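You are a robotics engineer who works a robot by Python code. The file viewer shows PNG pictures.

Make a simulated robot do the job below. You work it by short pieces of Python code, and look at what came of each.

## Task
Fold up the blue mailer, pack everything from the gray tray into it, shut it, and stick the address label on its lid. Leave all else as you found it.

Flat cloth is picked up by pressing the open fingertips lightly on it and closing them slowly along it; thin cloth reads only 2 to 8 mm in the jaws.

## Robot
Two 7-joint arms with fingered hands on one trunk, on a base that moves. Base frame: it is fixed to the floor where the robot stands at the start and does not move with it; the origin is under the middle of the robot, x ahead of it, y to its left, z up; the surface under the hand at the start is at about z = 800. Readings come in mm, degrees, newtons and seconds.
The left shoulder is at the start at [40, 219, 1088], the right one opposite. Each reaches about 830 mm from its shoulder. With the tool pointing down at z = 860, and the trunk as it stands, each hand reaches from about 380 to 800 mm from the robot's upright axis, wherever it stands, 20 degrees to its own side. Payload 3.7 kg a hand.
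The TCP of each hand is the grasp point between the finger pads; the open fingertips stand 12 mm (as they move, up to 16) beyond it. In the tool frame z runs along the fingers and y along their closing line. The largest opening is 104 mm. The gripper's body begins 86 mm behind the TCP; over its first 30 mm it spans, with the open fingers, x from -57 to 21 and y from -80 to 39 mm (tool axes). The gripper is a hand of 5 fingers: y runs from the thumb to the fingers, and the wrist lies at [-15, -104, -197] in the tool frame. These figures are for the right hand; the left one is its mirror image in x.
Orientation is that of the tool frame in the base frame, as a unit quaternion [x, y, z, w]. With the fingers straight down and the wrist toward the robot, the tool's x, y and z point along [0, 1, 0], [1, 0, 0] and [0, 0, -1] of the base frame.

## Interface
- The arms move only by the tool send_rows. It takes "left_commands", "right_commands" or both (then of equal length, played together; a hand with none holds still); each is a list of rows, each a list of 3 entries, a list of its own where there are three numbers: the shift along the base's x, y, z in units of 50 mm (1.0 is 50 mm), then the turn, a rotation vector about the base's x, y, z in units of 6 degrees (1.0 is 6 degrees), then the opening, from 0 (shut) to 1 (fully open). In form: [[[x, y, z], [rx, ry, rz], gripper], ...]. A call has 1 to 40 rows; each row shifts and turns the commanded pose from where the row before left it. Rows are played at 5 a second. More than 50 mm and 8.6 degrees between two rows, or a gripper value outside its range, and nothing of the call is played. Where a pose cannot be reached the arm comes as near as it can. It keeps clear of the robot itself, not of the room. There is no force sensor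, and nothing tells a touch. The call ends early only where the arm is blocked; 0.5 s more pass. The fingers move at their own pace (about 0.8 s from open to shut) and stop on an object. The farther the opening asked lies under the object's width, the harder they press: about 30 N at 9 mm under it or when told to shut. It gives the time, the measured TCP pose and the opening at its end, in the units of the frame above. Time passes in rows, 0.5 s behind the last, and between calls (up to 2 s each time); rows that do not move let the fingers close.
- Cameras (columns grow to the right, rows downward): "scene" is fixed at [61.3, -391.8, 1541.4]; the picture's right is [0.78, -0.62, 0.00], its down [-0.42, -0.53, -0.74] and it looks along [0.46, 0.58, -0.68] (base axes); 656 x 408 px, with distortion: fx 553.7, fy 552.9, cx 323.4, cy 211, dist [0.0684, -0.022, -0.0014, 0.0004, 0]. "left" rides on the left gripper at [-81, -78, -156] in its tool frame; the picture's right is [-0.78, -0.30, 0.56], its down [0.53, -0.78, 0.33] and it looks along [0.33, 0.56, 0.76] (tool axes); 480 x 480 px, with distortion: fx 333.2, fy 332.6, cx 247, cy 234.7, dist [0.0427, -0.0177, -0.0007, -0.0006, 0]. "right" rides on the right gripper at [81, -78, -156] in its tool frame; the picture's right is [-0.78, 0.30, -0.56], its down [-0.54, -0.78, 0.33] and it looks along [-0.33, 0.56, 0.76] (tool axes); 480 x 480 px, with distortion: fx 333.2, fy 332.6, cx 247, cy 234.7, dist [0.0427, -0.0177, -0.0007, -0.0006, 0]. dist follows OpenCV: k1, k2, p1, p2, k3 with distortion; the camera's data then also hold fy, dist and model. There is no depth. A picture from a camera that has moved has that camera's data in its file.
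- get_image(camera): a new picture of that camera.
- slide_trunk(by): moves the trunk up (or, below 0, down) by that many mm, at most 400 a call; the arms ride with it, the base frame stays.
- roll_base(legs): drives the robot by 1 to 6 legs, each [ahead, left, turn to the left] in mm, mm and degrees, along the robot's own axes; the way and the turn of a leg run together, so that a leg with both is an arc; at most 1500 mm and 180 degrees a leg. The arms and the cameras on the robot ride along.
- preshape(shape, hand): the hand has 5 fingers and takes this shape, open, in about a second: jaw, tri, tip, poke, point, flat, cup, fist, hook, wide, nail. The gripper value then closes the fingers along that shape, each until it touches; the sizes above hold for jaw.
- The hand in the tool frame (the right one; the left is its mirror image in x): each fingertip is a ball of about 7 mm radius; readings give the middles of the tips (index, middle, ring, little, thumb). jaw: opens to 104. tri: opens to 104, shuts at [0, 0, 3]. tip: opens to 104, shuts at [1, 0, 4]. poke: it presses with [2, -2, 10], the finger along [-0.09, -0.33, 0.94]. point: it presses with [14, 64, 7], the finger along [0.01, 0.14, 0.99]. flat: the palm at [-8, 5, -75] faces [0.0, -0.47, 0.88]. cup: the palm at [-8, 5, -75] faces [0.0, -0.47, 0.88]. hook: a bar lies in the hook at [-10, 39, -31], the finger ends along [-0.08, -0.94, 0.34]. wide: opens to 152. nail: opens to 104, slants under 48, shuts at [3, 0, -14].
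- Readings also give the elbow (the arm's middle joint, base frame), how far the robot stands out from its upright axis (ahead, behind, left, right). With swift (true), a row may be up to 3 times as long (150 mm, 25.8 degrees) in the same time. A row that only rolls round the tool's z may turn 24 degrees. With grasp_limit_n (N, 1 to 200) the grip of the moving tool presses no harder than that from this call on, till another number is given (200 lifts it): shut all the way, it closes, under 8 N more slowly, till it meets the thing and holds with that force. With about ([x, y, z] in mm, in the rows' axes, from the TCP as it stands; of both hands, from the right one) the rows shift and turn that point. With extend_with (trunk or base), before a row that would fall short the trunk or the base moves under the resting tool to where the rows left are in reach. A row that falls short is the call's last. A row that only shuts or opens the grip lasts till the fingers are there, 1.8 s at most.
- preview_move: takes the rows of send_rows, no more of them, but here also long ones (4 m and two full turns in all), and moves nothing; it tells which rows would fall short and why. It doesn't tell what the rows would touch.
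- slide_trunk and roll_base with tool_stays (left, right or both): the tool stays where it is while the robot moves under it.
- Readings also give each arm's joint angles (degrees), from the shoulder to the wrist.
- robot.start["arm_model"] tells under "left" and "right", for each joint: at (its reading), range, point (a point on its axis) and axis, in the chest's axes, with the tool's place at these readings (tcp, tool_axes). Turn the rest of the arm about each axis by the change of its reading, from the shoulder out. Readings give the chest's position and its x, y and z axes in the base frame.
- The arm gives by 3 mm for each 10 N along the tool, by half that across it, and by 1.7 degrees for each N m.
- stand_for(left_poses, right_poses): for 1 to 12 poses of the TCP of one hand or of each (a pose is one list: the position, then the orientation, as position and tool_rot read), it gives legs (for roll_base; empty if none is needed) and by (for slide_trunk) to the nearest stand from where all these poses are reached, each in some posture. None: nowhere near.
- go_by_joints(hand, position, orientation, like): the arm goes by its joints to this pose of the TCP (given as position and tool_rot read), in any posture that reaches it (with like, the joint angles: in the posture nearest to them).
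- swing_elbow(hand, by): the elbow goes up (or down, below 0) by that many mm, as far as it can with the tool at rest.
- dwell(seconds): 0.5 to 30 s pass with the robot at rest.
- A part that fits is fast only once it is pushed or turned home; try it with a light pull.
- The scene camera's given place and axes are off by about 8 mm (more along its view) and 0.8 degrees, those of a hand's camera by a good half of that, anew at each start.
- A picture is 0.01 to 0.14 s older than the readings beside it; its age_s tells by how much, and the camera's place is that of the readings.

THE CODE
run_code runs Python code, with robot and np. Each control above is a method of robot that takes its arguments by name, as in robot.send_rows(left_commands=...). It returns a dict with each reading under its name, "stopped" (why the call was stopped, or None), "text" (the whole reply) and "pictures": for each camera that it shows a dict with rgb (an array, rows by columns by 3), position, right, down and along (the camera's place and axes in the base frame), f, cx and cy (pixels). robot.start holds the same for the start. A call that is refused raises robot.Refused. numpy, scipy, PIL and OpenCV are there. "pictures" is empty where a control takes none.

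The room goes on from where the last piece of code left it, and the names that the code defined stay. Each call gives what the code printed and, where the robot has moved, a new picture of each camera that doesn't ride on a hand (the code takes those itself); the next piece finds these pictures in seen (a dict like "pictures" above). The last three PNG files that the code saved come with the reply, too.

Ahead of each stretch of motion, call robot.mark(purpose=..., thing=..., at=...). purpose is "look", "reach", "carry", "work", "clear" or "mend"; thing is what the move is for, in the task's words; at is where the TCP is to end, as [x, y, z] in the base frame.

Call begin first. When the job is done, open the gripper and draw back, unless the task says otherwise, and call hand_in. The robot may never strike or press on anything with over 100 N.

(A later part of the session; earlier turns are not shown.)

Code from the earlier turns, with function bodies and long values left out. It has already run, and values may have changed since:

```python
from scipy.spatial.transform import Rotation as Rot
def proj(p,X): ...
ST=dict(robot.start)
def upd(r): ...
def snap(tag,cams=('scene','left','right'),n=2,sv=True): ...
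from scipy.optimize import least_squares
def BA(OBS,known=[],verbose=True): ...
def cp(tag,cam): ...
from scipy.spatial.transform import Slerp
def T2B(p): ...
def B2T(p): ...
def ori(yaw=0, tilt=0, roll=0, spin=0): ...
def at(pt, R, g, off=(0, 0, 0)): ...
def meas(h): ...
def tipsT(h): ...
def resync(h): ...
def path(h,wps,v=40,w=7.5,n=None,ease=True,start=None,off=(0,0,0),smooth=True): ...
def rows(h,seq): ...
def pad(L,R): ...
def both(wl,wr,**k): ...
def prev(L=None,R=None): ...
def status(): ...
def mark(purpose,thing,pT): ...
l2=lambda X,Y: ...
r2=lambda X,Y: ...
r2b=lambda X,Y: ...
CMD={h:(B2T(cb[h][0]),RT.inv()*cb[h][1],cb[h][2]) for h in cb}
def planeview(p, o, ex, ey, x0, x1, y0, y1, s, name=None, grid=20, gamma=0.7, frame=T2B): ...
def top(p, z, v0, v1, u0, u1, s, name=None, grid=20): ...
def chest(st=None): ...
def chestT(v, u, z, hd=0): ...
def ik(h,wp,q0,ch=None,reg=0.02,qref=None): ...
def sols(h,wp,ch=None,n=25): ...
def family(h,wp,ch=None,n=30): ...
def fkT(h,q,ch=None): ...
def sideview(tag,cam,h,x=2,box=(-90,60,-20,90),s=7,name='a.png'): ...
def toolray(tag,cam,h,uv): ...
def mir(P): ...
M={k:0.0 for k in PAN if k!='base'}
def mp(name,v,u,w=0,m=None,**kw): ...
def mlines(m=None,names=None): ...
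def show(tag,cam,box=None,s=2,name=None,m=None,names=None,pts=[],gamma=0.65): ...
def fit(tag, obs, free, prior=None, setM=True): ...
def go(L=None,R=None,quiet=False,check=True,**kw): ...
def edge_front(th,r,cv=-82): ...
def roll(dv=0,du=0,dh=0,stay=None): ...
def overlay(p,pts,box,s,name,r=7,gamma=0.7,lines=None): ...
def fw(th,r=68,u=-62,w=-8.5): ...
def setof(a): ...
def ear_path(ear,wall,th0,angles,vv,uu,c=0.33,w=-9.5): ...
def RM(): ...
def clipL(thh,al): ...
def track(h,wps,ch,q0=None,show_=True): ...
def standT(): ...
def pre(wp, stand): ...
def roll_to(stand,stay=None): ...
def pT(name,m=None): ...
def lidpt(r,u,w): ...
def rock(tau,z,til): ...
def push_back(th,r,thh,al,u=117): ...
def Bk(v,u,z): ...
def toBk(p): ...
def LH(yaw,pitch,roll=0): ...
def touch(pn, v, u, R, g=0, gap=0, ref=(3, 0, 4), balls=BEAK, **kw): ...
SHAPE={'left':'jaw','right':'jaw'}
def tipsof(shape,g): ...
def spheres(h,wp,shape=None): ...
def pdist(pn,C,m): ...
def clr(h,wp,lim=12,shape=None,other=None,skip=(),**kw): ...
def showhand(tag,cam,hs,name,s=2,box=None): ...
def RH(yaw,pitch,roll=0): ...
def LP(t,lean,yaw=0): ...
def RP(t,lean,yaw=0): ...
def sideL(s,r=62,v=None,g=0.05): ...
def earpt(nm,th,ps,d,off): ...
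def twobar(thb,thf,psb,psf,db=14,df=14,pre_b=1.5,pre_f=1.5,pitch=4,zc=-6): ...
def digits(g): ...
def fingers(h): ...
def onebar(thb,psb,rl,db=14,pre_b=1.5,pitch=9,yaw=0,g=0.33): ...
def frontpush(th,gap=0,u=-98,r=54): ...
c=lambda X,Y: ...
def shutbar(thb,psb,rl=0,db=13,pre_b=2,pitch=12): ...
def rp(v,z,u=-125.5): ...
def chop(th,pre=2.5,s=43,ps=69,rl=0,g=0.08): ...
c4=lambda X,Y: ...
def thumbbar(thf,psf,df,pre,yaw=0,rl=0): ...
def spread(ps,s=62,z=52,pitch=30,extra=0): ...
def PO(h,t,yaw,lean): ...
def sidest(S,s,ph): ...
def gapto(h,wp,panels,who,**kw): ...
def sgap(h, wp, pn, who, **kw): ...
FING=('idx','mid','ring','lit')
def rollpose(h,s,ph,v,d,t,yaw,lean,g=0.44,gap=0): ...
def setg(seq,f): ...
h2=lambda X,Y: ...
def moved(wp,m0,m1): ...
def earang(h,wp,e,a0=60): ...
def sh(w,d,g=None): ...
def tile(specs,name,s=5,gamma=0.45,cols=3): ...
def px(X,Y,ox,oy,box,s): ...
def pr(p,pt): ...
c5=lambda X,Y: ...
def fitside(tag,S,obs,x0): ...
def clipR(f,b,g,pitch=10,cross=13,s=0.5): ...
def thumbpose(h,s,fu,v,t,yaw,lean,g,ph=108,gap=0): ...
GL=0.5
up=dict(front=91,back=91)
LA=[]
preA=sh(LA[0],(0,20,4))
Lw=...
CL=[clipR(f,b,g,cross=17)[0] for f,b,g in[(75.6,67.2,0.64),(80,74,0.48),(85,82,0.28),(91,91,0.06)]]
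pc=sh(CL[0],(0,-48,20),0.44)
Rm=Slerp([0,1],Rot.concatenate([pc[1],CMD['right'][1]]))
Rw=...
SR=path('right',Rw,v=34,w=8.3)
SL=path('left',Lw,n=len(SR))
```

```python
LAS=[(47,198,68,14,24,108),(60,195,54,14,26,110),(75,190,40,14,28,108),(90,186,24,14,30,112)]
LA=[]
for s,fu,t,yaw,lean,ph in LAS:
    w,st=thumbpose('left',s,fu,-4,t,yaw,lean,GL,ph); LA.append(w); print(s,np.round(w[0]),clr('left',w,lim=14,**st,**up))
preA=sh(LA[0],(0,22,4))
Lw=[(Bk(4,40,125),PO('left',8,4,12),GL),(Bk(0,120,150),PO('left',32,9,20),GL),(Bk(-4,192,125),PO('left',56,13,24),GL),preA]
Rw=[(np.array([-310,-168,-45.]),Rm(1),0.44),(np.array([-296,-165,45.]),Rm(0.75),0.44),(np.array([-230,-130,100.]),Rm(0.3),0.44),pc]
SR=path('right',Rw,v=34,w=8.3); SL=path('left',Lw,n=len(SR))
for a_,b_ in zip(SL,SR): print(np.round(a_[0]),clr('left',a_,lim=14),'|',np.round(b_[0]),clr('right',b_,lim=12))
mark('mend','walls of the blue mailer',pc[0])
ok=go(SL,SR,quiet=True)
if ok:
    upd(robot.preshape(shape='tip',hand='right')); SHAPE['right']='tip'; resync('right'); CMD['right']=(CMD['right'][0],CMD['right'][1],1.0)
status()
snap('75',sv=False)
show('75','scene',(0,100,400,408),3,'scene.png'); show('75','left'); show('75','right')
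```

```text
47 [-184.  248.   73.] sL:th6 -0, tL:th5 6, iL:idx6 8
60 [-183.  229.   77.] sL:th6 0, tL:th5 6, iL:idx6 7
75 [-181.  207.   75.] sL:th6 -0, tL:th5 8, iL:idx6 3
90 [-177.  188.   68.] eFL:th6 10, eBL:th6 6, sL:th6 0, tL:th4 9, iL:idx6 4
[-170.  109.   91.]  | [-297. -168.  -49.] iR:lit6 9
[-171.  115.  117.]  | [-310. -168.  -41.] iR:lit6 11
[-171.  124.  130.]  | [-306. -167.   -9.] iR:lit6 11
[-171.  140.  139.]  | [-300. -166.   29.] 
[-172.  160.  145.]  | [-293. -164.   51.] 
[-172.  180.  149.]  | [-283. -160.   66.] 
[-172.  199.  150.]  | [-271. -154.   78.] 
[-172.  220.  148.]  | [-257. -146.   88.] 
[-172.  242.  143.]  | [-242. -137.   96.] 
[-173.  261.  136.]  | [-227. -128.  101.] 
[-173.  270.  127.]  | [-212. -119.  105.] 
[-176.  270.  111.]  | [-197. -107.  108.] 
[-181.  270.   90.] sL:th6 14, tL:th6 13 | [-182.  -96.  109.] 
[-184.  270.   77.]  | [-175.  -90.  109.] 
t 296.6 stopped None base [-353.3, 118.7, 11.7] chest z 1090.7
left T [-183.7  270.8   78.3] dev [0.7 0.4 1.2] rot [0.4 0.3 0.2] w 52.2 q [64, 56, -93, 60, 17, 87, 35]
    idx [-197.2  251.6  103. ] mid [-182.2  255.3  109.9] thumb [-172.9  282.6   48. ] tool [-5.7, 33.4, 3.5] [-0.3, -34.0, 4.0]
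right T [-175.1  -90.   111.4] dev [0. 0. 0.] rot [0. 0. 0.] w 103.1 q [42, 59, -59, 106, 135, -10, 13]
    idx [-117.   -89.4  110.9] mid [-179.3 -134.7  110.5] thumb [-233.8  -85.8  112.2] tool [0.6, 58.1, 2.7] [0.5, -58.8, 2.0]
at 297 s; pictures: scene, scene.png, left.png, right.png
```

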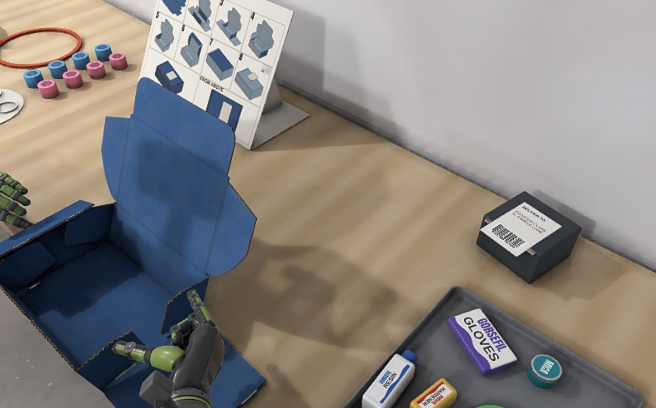

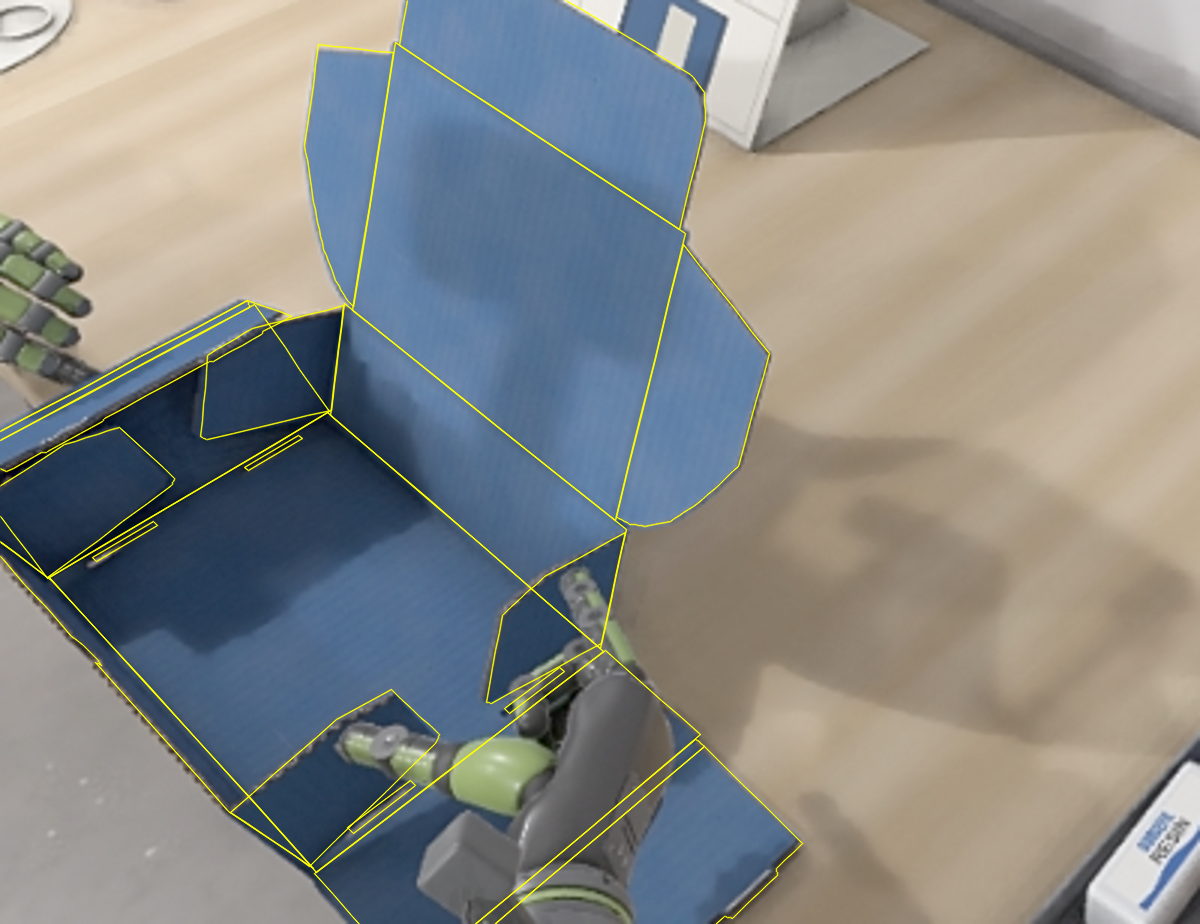

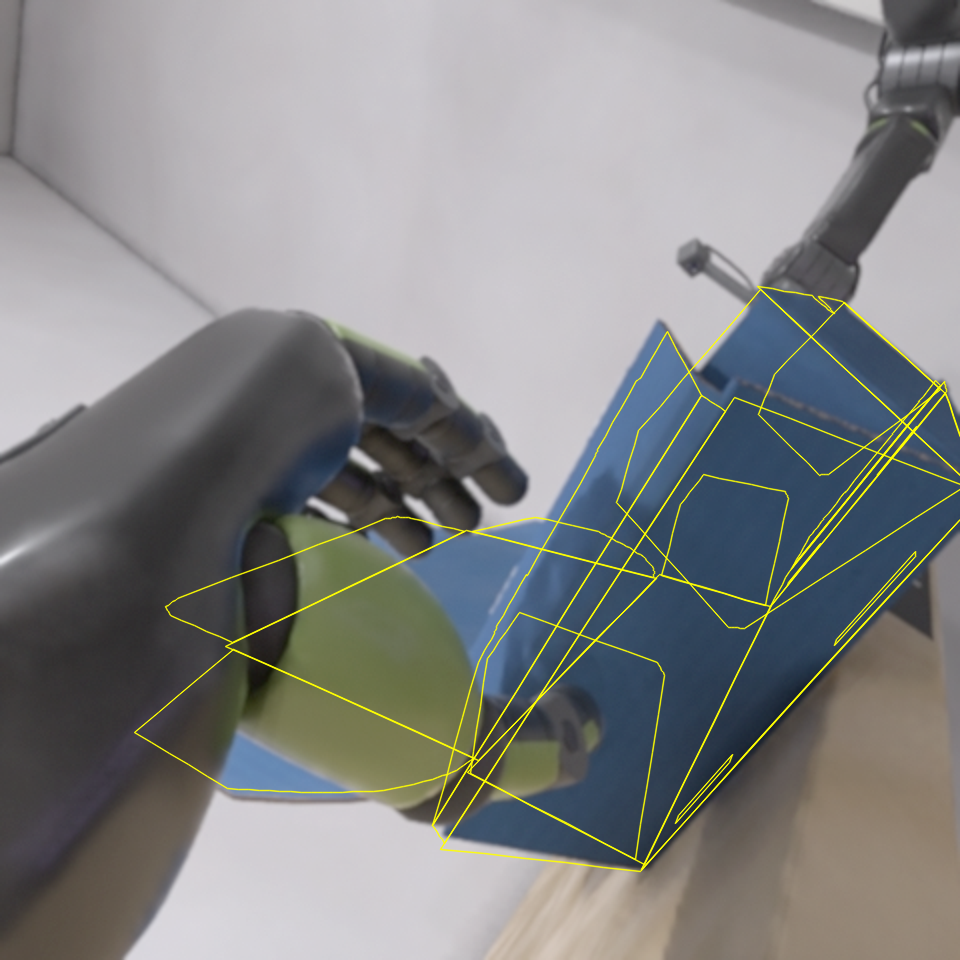

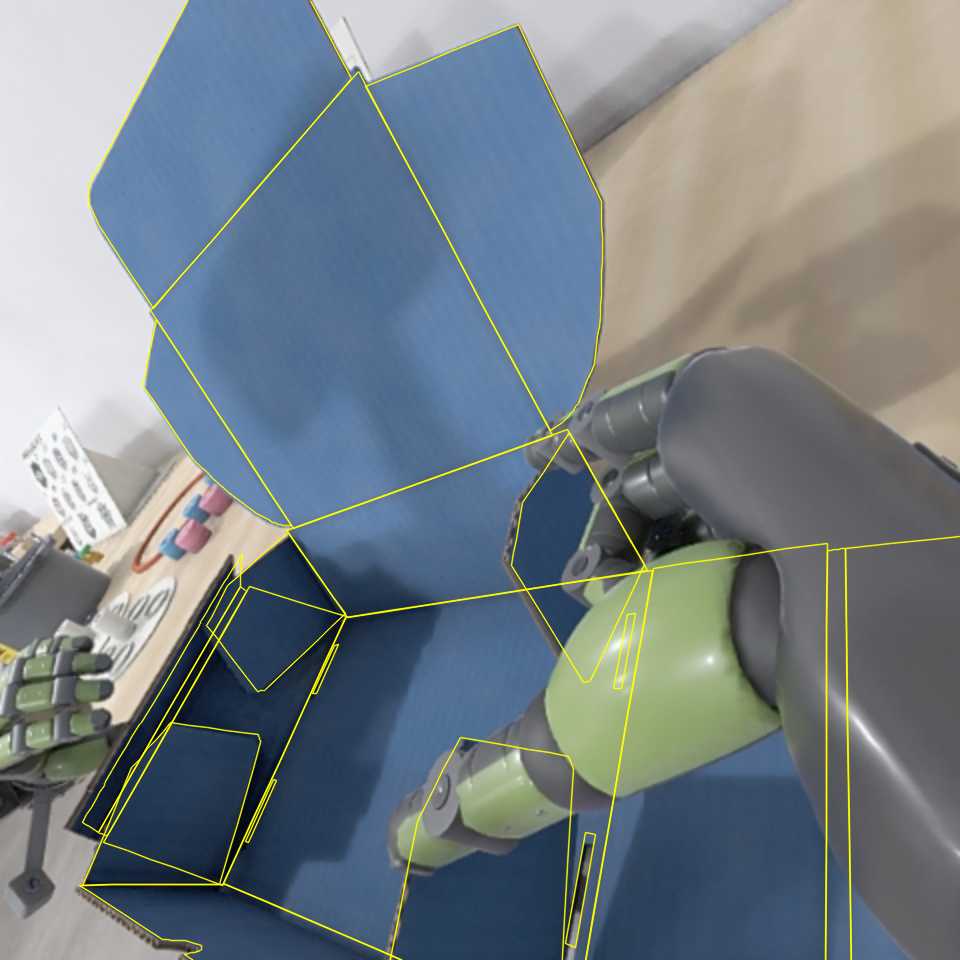

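```python
M.update(sidest('L',50,101)); M['eBR']=85
CS=[(75.6,67.2,0.64),(80,74,0.48),(85,82,0.28),(91,91,0.06)]
CL=[clipR(f,b,g,cross=17)[0] for f,b,g in CS]
for w in CL: print(np.round(w[0],1))
a=path('right',[sh(CL[0],(0,-12,16),0.64),sh(CL[0],(0,0,7))],v=16)
a=setg(a,lambda i,x:max(0.64,1-0.15*(i+1)))
mark('work','right ears of the blue mailer',CL[-1][0])
ok=go(None,a,quiet=True,grasp_limit_n=200)
b=path('right',[sh(CL[0],(0,0,-3)),sh(CL[1],(0,0,-4))],n=6,ease=False)
ok=go(None,b,grasp_limit_n=3)
M.update(front=80,back=74)
snap('76',sv=False)
show('76','scene',(0,100,400,408),3,'scene.png'); show('76','left'); show('76','right')
```

```text
[-174.7  -41.5   90.1]
[-176.7  -41.5   86. ]
[-179.   -41.4   80. ]
[-180.9  -41.3   71.6]
t 299.7 stopped None base [-353.3, 118.7, 11.7] chest z 1089.6
left T [-184.3  270.9   78.5] dev [0.2 0.6 1.4] rot [0.5 0.2 0.2] w 52.2 q [64, 56, -93, 60, 17, 88, 35]
    idx [-197.8  251.7  103.2] mid [-182.9  255.5  110.1] thumb [-173.4  282.7   48.3] tool [-5.7, 33.4, 3.5] [-0.3, -34.0, 4.0]
right T [-177.5  -40.9   83.2] dev [-0.8  0.5  1.2] rot [-0.2 -0.6  0.1] w 40.6 q [46, 53, -68, 105, 130, -2, 16]
    idx [-151.4  -37.6   83.4] mid [-183.4  -94.4   84.1] thumb [-206.2  -37.    83.8] tool [1.1, 25.9, 4.2] [0.9, -28.9, 2.7]
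at 300 s; pictures: scene, scene.png, left.png, right.png
```

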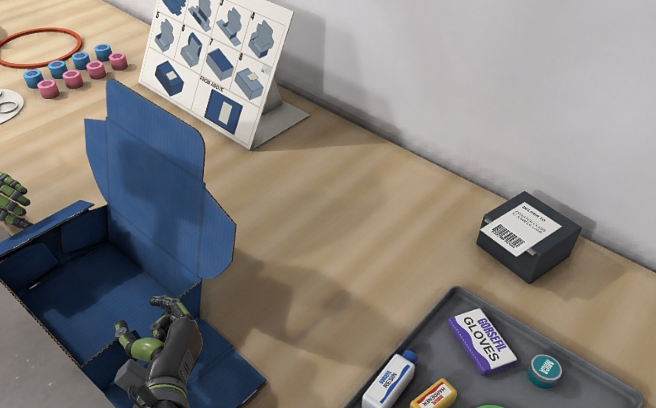

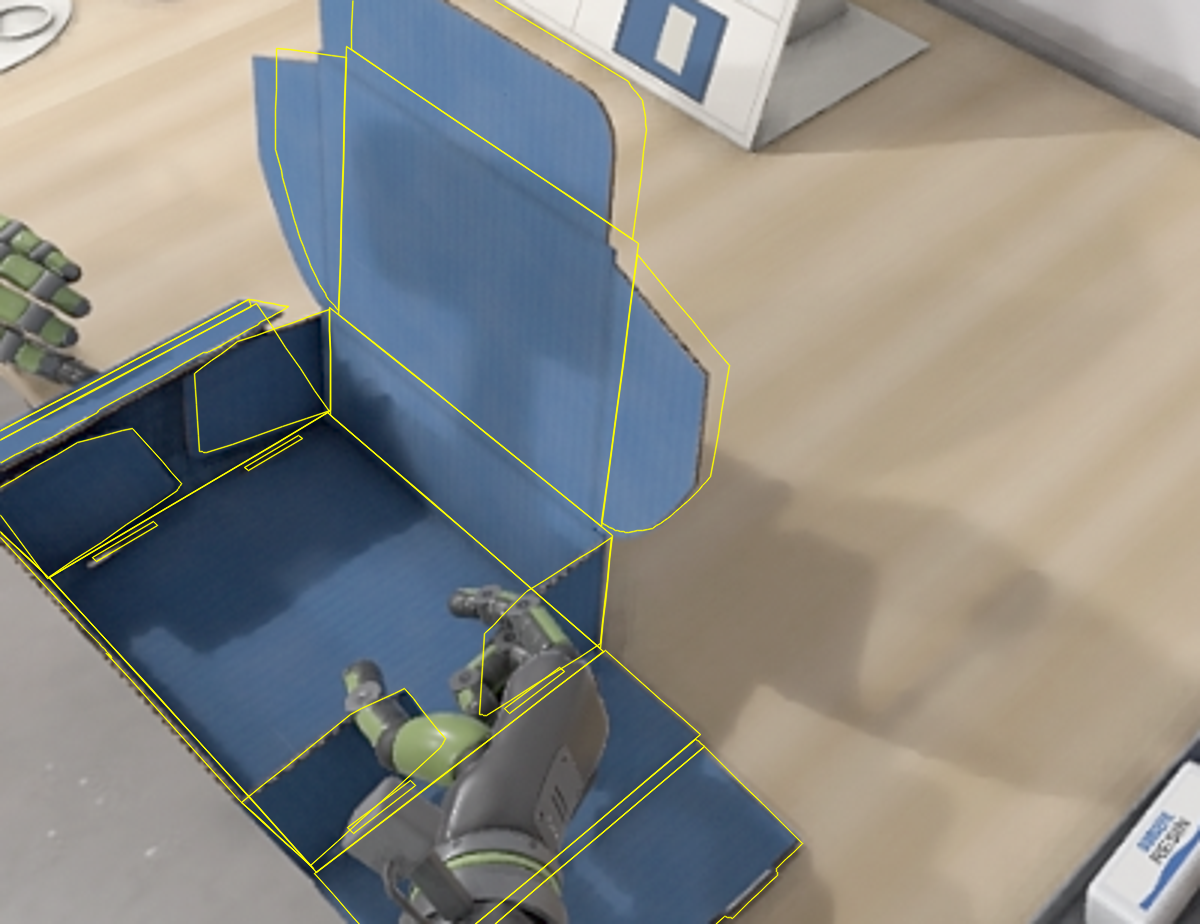

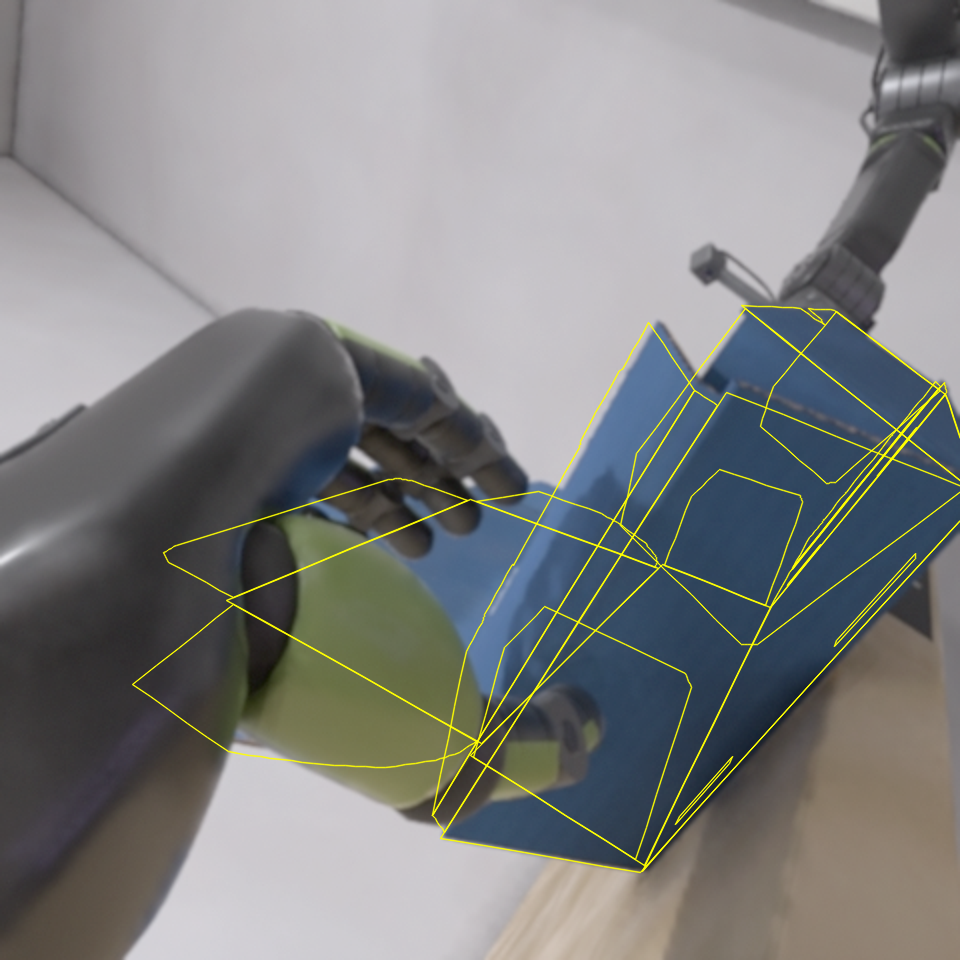

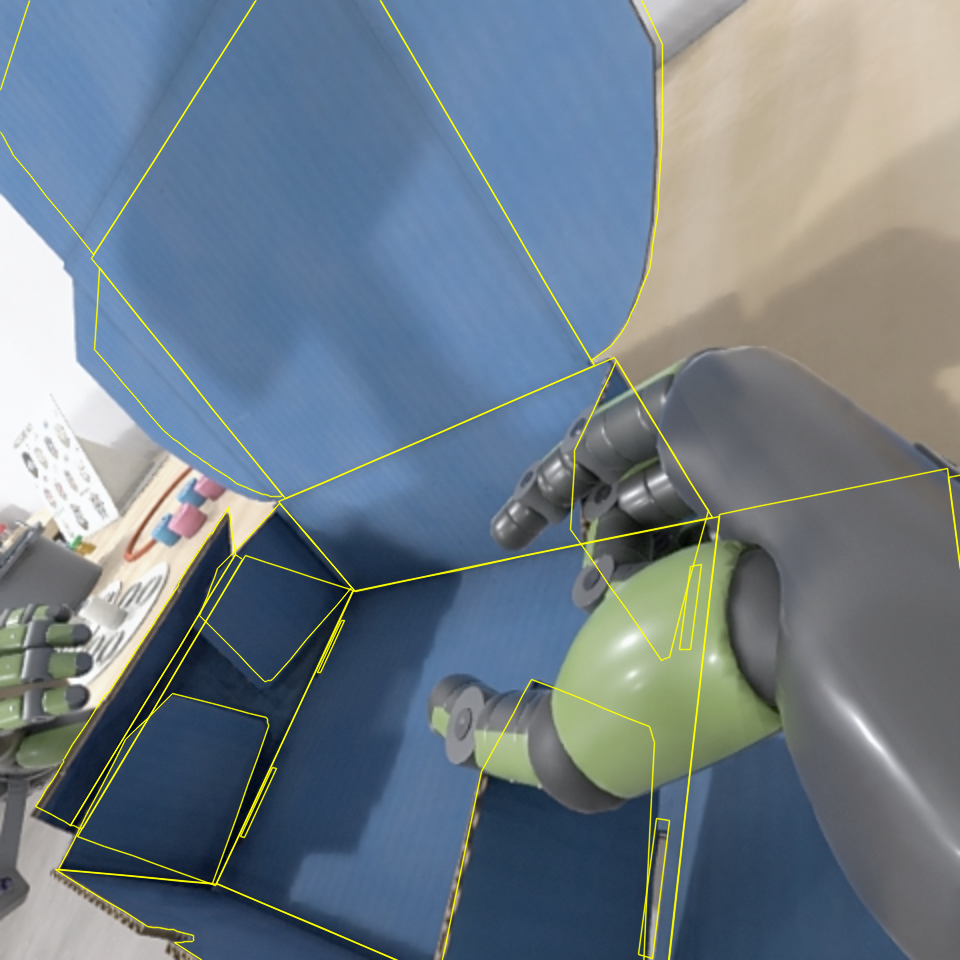

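```python
b=path('right',[sh(CL[2],(0,0,-4),0.36),sh(CL[3],(0,0,-6),0.14)],n=9,ease=False)
ok=go(None,b,grasp_limit_n=3)
M.update(front=90,back=90)
snap('77',sv=False)
show('77','scene',(0,100,400,408),3,'scene.png'); show('77','left'); show('77','right')
```

```text
t 302.0 stopped None base [-353.3, 118.7, 11.7] chest z 1090.3
left T [-184.3  271.3   80.1] dev [0.1 0.9 3. ] rot [0.4 0.2 0.3] w 52.2 q [64, 56, -93, 60, 17, 88, 35]
    idx [-197.8  252.   104.8] mid [-182.9  255.8  111.8] thumb [-173.5  283.1   49.9] tool [-5.7, 33.4, 3.5] [-0.3, -34.0, 4.0]
right T [-179.3  -42.4   71.9] dev [ 1.6 -1.1  6.3] rot [-0.2 -1.2 -0.3] w 13.1 q [64, 55, -90, 107, 139, 5, 24]
    idx [-173.6  -39.9   73.7] mid [-187.3  -95.5   73.5] thumb [-191.9  -38.7   75.2] tool [3.3, 5.0, 2.4] [1.2, -13.2, 2.5]
at 302 s; pictures: scene, scene.png, left.png, right.png
```

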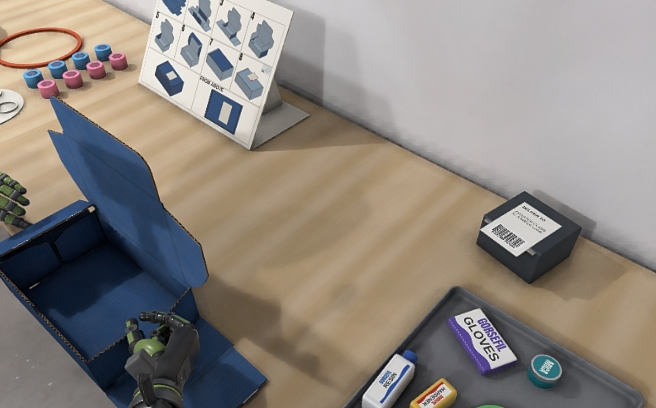

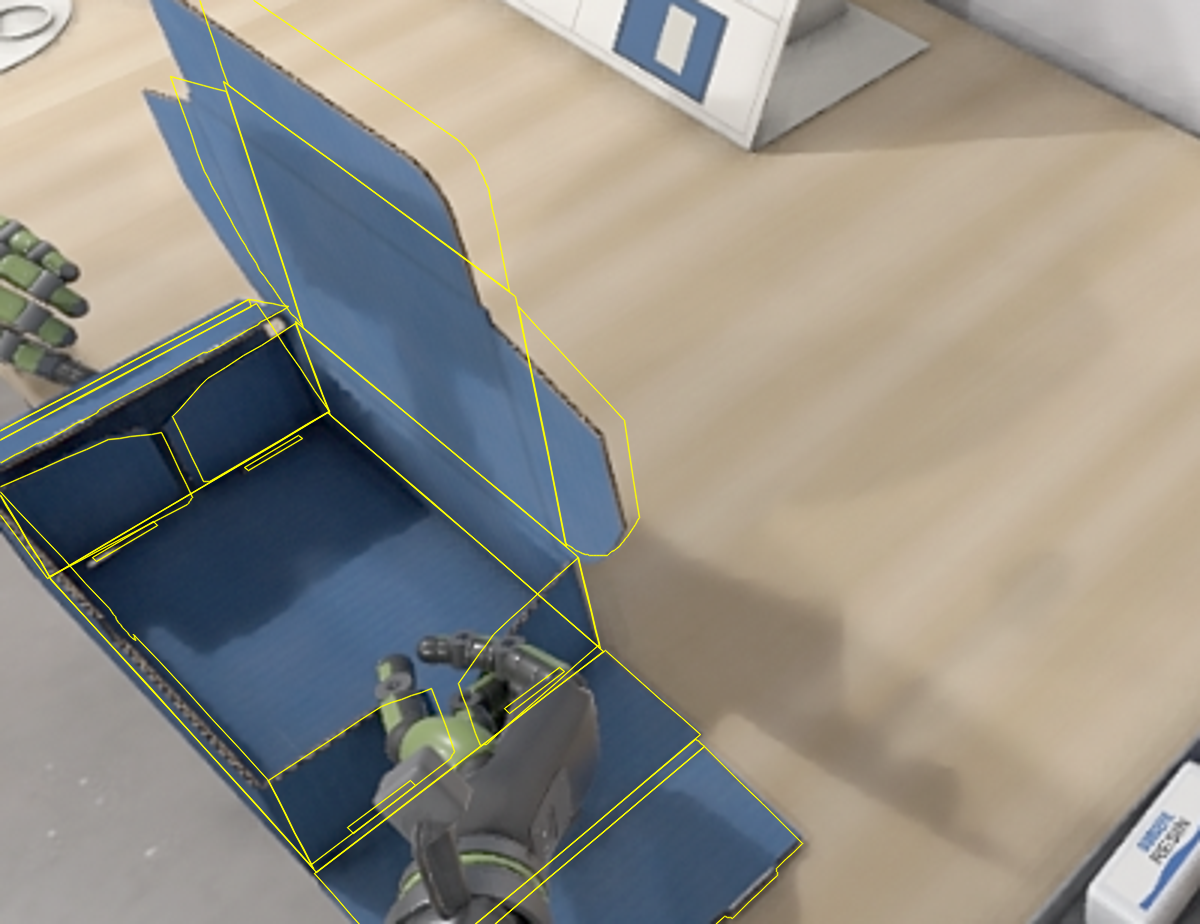

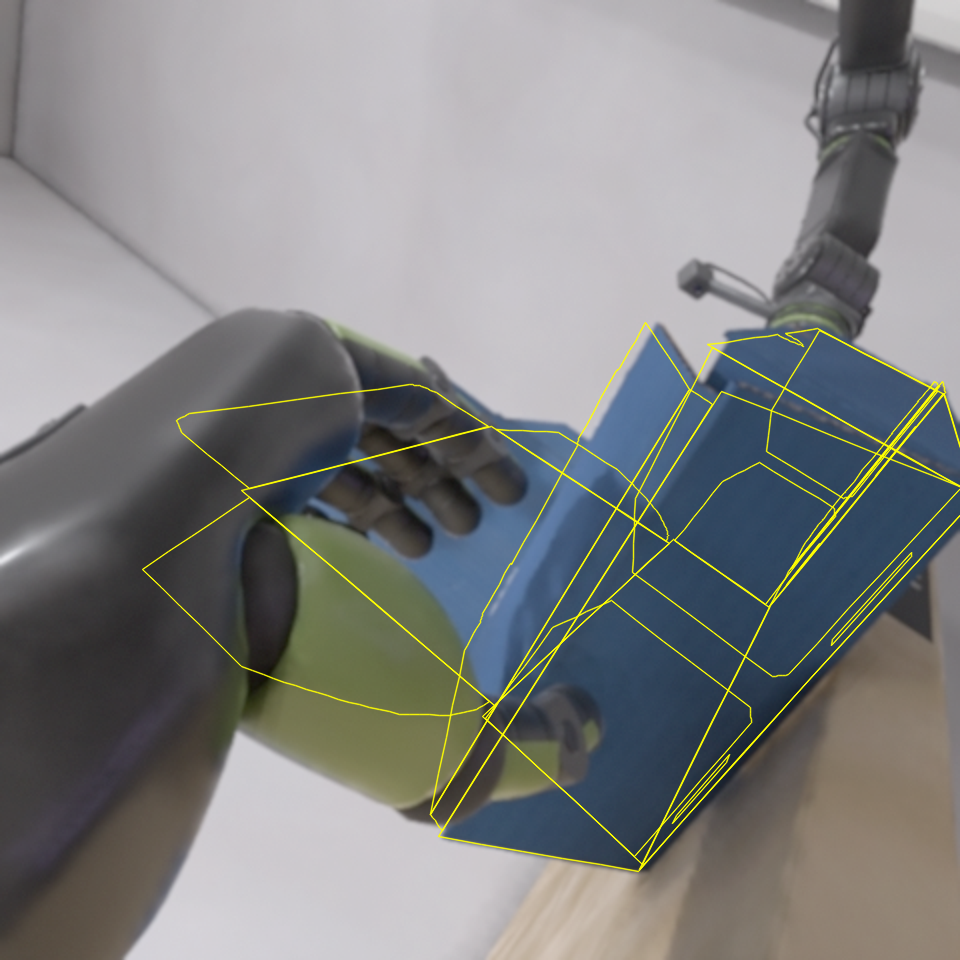

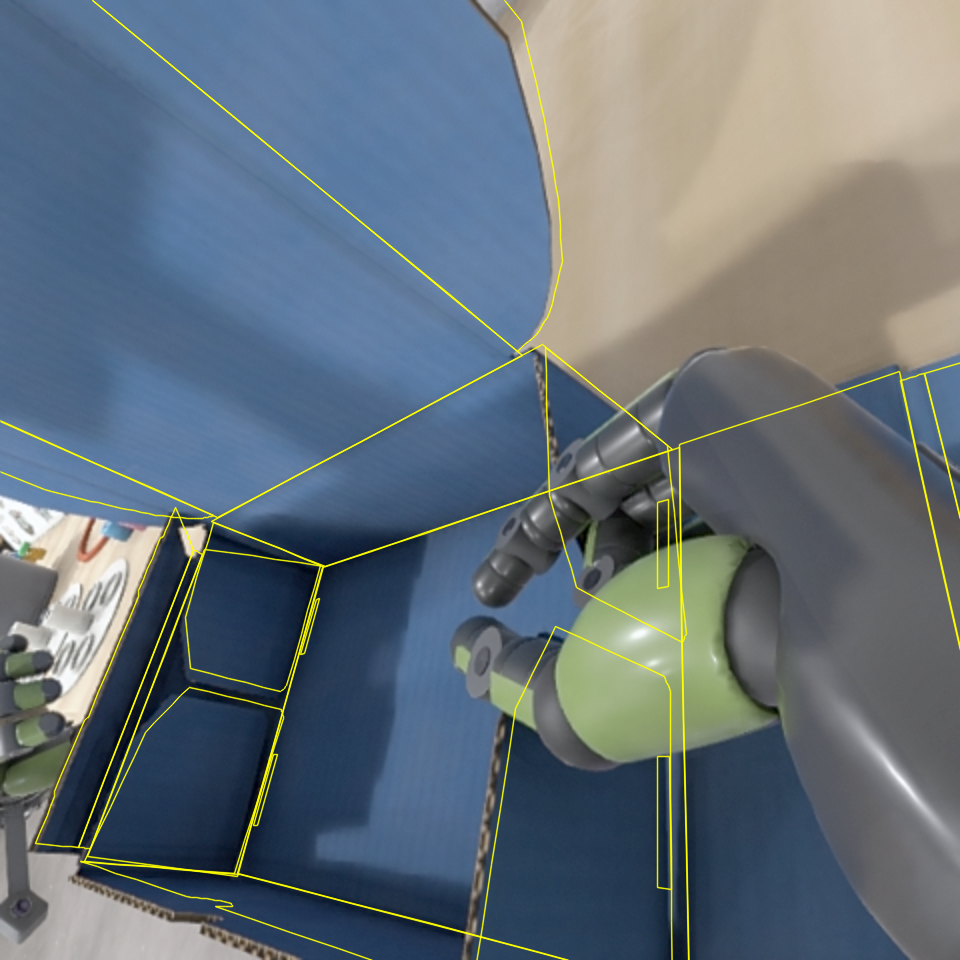

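```python
M.update(front=89,back=92,lid=-0.5)
def rollfit(h,s,ph,v,t,yaw,lean,g,tg=0.5):
    lo,hi=25,76
    for k in range(9):
        d=(lo+hi)/2; w,st=rollpose(h,s,ph,v,d,t,yaw,lean,g)
        S='L' if h=='left' else 'R'
        if gapto(h,w,['s'+S],('th5','th6'),**st)>tg: lo=d
        else: hi=d
    return w,st,d
LB=[]
for ph,t,yaw,lean in[(128,19,10,26),(140,17,6,22)]:
    w,st,d=rollfit('left',90,ph,-6,t,yaw,lean,GL); LB.append(w); print(ph,round(d),np.round(w[0]),np.round(toBk(w[0])),clr('left',w,lim=8,**st))
for t,z in[(15,36),(15,30),(10,30),(10,24)]:
    w=at(Bk(-8,129.3,z),PO('left',t,1,18),0.07,(-3,0,3)); print(t,z,clr('left',w,lim=10,**sidest('L',90,180)),round(gapto('left',w,['sL','tL'],('th0','th1','th2','th3'),**sidest('L',90,180)),1))
N,C,r=spheres('left',w); print([(n_,np.round(toBk(c_)).astype(int).tolist()) for n_,c_ in zip(N,C) if n_[-1]=='6' or n_ in('th2','th3')])
```

```text
128 58 [-176.  187.   48.] [ -3. 109.  48.] eBL:th6 5, sL:th6 0, tL:th2 7, iL:idx6 0
140 69 [-174.  187.   29.] [ -2. 109.  29.] eBL:th6 4, sL:th6 1, tL:th1 7, iL:idx6 0
15 36 eFL:idx6 -4, eBL:lit6 0, sL:th6 0, tL:lit5 -2, iL:lit6 -3 20.6
15 30 eFL:idx6 -4, eBL:lit6 0, sL:th6 0, tL:lit5 -1, iL:lit5 -3 20.0
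10 30 eFL:idx6 -4, eBL:lit6 2, sL:th6 0, tL:lit5 2, iL:lit6 -2 15.7
10 24 eFL:idx6 -4, eBL:lit6 2, sL:th6 0, tL:lit4 1, iL:lit6 -2 15.1
[('idx6', [-11, 119, 24]), ('mid6', [5, 119, 29]), ('ring6', [19, 119, 38]), ('lit6', [30, 120, 55]), ('th2', [-23, 167, 79]), ('th3', [-19, 163, 64]), ('th6', [-5, 141, 23])]
at 302 s; pictures: none, as the robot has not moved
```

```python
GL=0.42
LAS=[(50,200,68,14,24,101),(62,198,57,14,26,103),(76,195,45,14,28,102),(90,192,31,14,30,104)]
LA=[]
for s,fu,t,yaw,lean,ph in LAS:
    w,st=thumbpose('left',s,fu,-4,t,yaw,lean,GL,ph); LA.append(w); print(s,np.round(w[0]),clr('left',w,lim=14,**st))
LB=[]
for ph,t,yaw,lean in[(118,22,10,27),(132,18,6,23)]:
    w,st,d=rollfit('left',90,ph,-6,t,yaw,lean,GL); LB.append(w); print(ph,round(d),np.round(w[0]),np.round(toBk(w[0])),clr('left',w,lim=8,**st))
a=path('left',[sh(LA[0],(0,12,2))],n=3,ease=False); a=setg(a,lambda i,x:[0.33,0.33,GL][i])
b=path('left',LA+LB,start=a[-1],v=14,w=6)
print(len(b))
# right hand: roll about the index contact
cp_=np.array([-8,17,-14.]); Rr=CMD['right']; P0=Rr[0]+Rr[1].apply(cp_)
R2=RH(0,10,-5); rw=at(P0+[0,0,0.5],R2,0.10,cp_)
print(np.round(rw[0]-Rr[0],1), np.round(rw[0]+R2.apply([0,-15,-14])-Rr[0]-Rr[1].apply([0,-15,-14]),1))
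r_=path('right',[rw],n=3,ease=False,off=cp_)
t=prev(a+b,r_+[rw]*len(b))
```

```text
50 [-183.  249.   74.] sL:th6 -0, tL:th6 6, iL:idx6 3
62 [-183.  232.   79.] sL:th6 0, tL:th6 7, iL:idx6 3
76 [-181.  213.   80.] sL:th6 0, tL:th5 9, iL:idx6 2
90 [-179.  193.   76.] eFL:th6 10, eBL:th6 5, sL:th6 0, tL:th5 9, iL:idx6 2
118 44 [-175.  192.   64.] [ -2. 114.  64.] eBL:th6 4, sL:th6 1, iL:idx6 -0
132 50 [-174.  191.   51.] [ -1. 113.  51.] eBL:th6 4, sL:th6 0, iL:idx6 0
12
[-2.9 -0.8 -4.5] [-3.2 -1.6 -9. ]
every row is in reach
left fingertips at the last pose, as now bent (base frame): [[114.0, 356.0, 856.0], [128.0, 360.0, 863.0], [142.0, 365.0, 872.0], [150.0, 368.0, 889.0], [109.0, 421.0, 840.0]]
right fingertips at the last pose, as now bent (base frame): [[156.0, 161.0, 863.0], [158.0, 104.0, 860.0], [159.0, 94.0, 845.0], [160.0, 86.0, 835.0], [138.0, 157.0, 859.0]]
at 302 s; pictures: scene
```

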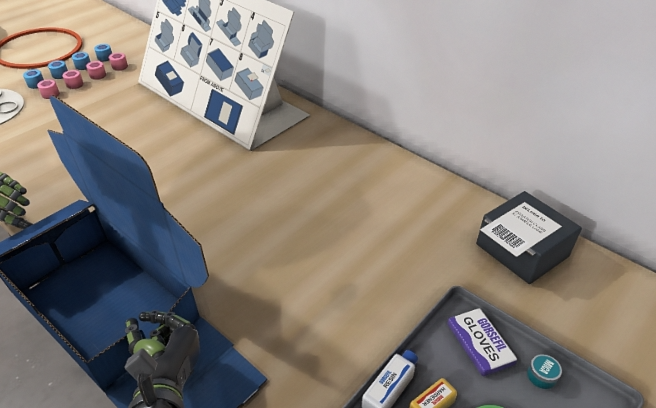

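```python
for ro in np.arange(10,-6,-0.5):
    R2=RH(0,10,ro); rw=at(P0+[0.5,0,0.8],R2,0.08,cp_)
    dz=(rw[0]+R2.apply([0,-15,-14])-Rr[0]-Rr[1].apply([0,-15,-14]))
    if dz[2]<-5: break
print(ro,np.round(dz,1))
r_=path('right',[rw],n=3,ease=False,off=cp_)
mark('work','left side wall of the blue mailer',LB[-1][0])
ok=go(a+b,r_+[rw]*len(b))
M.update(sidest('L',90,132))
snap('78',sv=False)
show('78','scene',(0,100,400,408),3,'scene.png'); show('78','left'); show('78','right')
```

```text
1.5 [-1.9 -1.  -5.1]
t 305.6 stopped None base [-353.3, 118.7, 11.7] chest z 1090.0
left T [-175.2  194.1   54.7] dev [-1.6  2.8  3.9] rot [ 0.2 -0.2  0.1] w 43.2 q [101, 58, -122, 98, -22, 30, 72]
    idx [-180.4  163.8   56.9] mid [-165.2  165.8   63.6] thumb [-172.8  220.9   44.4] tool [-5.8, 30.0, 4.5] [-0.2, -28.7, 2.5]
right T [-181.1  -43.4   69.4] dev [ 1.3 -1.7  6. ] rot [ 0.1 -0.6 -0.2] w 5.7 q [40, 52, -63, 104, 127, -4, 16]
    idx [-173.6  -40.7   70.9] mid [-187.4  -94.2   69.9] thumb [-189.3  -40.6   73.9] tool [2.1, 7.3, 2.7] [4.7, -8.4, 1.7]
at 306 s; pictures: scene, scene.png, left.png, right.png
```

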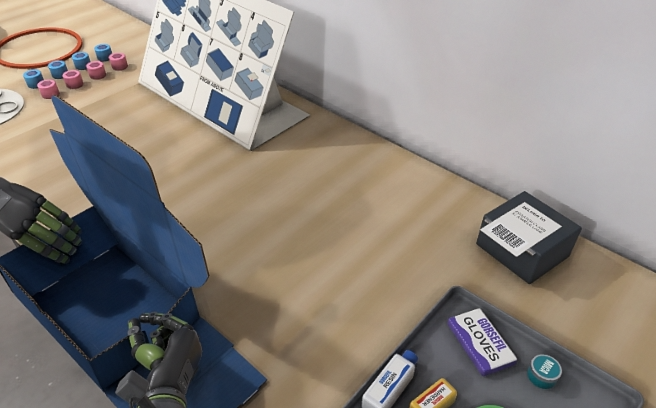

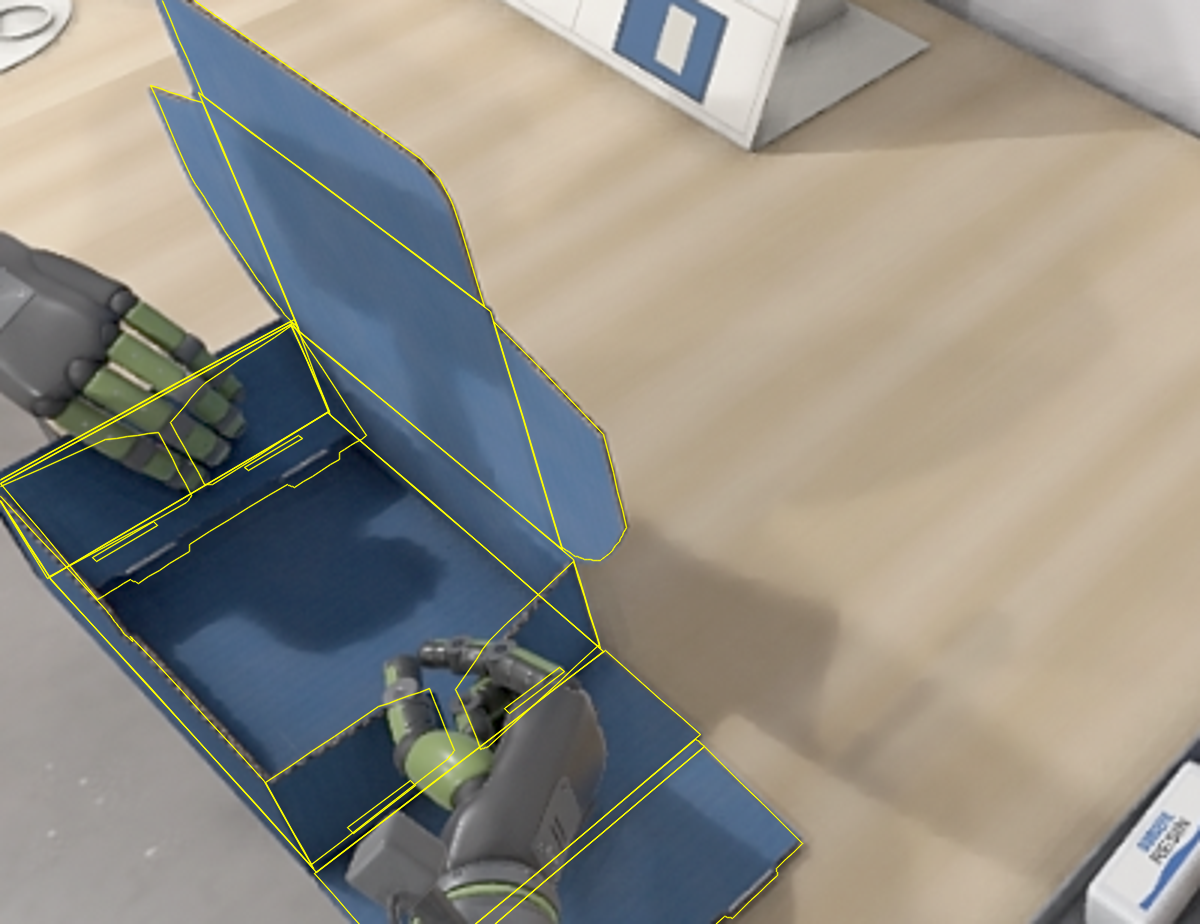

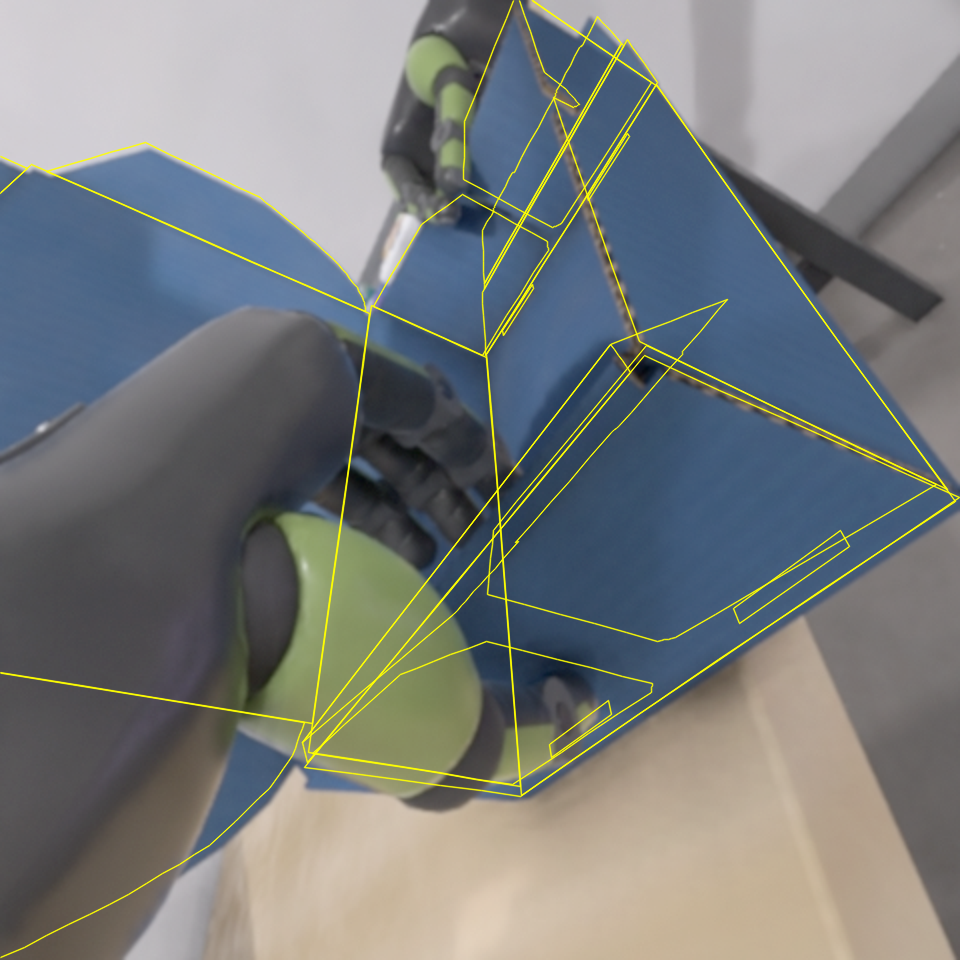

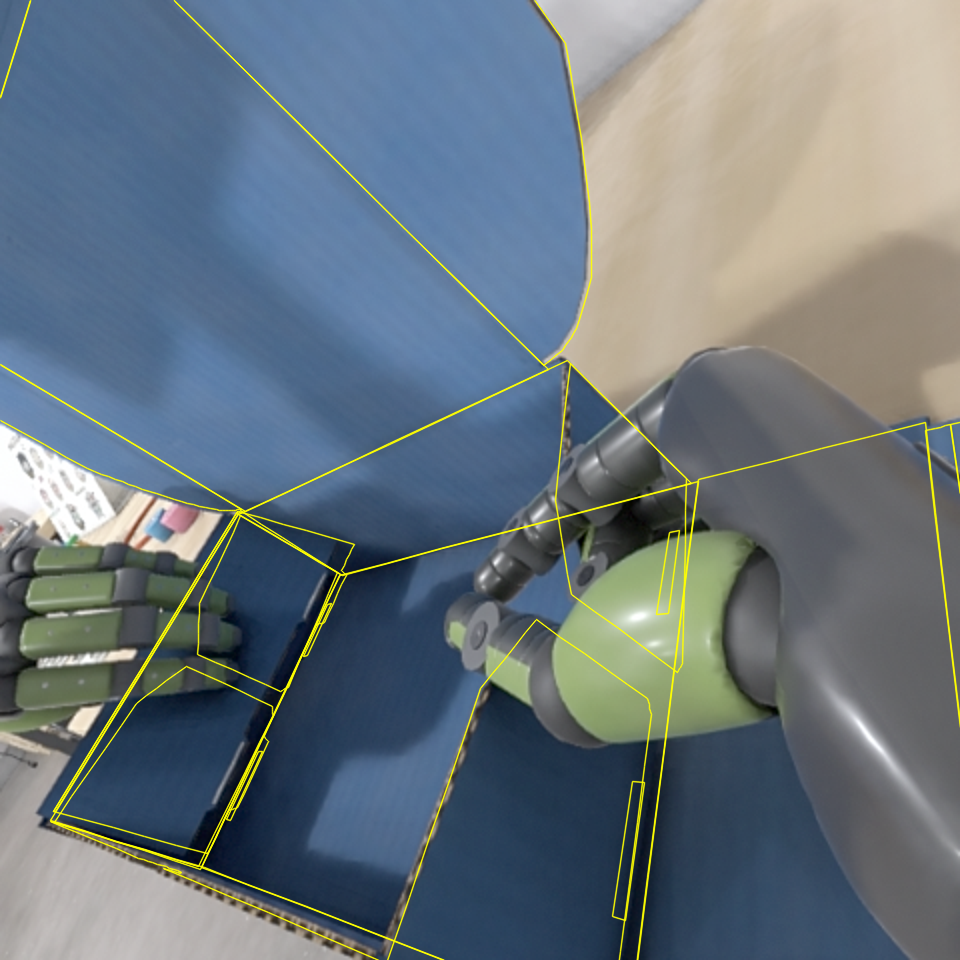

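```python
def closeseq(h,R0_,R1_,v=-4):
    sg=1 if h=='left' else -1; Rs=Slerp([0,1],Rot.concatenate([R0_,R1_]))
    T=[(115.5,46,0.36),(118.5,41.5,0.29),(121.5,38.5,0.21),(124.5,37,0.13),(127.5,36,0.05),(129.0,36,0),(129.0,36,0)]
    return [(Bk(v,sg*u,z),Rs(min(1,(i+1)/5)),g) for i,(u,z,g) in enumerate(T)]
cs=closeseq('left',CMD['left'][1],PO('left',15,1,18),v=-3)
ok=go(cs,grasp_limit_n=200)
print(ST['left_fingertips'])
M.update(sidest('L',90,180))
snap('79',sv=False,n=3)
def where(tag,cam,pn,v,u,hw=(40,40)):
    x,y=proj(cp(tag,cam),T2B(mp(pn,v,u,0)))[0]; H,W=cp(tag,cam)['rgb'].shape[:2]
    x=int(np.clip(x,hw[0],W-hw[0])); y=int(np.clip(y,hw[1],H-hw[1])); return (tag,cam,(x-hw[0],y-hw[1],x+hw[0],y+hw[1]))
tile([where('79','left','tL',-83,213),where('79','right','iL',-45,295),where('79','right','iL',45,295),where('79','scene','iL',-45,295),where('79','scene','iL',45,295),('65','left',(195,140,275,220))],'a.png',6,gamma=0.45)
show('79','left')
```

```text
t 307.4 stopped None base [-353.3, 118.6, 11.7] chest z 1087.6
left T [-177.9  204.4   39. ] dev [-3.2 -2.8  3. ] rot [ 0.3  0.3 -0.6] w 15.2 q [102, 54, -125, 90, -20, 40, 71]
    idx [-179.7  191.4   38.4] mid [-167.7  189.8   43. ] thumb [-177.5  208.4   38.4] tool [-1.5, 12.6, 3.5] [0.1, -4.0, -0.4]
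right T [-181.3  -45.3   68.7] dev [ 1.1 -3.6  5.3] rot [ 0.1 -0.7 -0.2] w 5.5 q [41, 52, -64, 104, 127, -3, 17]
    idx [-173.8  -42.7   70.2] mid [-187.6  -95.2   67.9] thumb [-188.3  -41.8   73.4] tool [2.1, 7.3, 2.7] [5.1, -7.2, 2.4]
[[-1.5, 12.6, 3.5], [11.4, 13.9, 3.1], [27.5, 13.7, 1.3], [42.3, 17.0, -11.7], [0.1, -4.0, -0.4]]
at 307 s; pictures: scene, a.png, left.png
```

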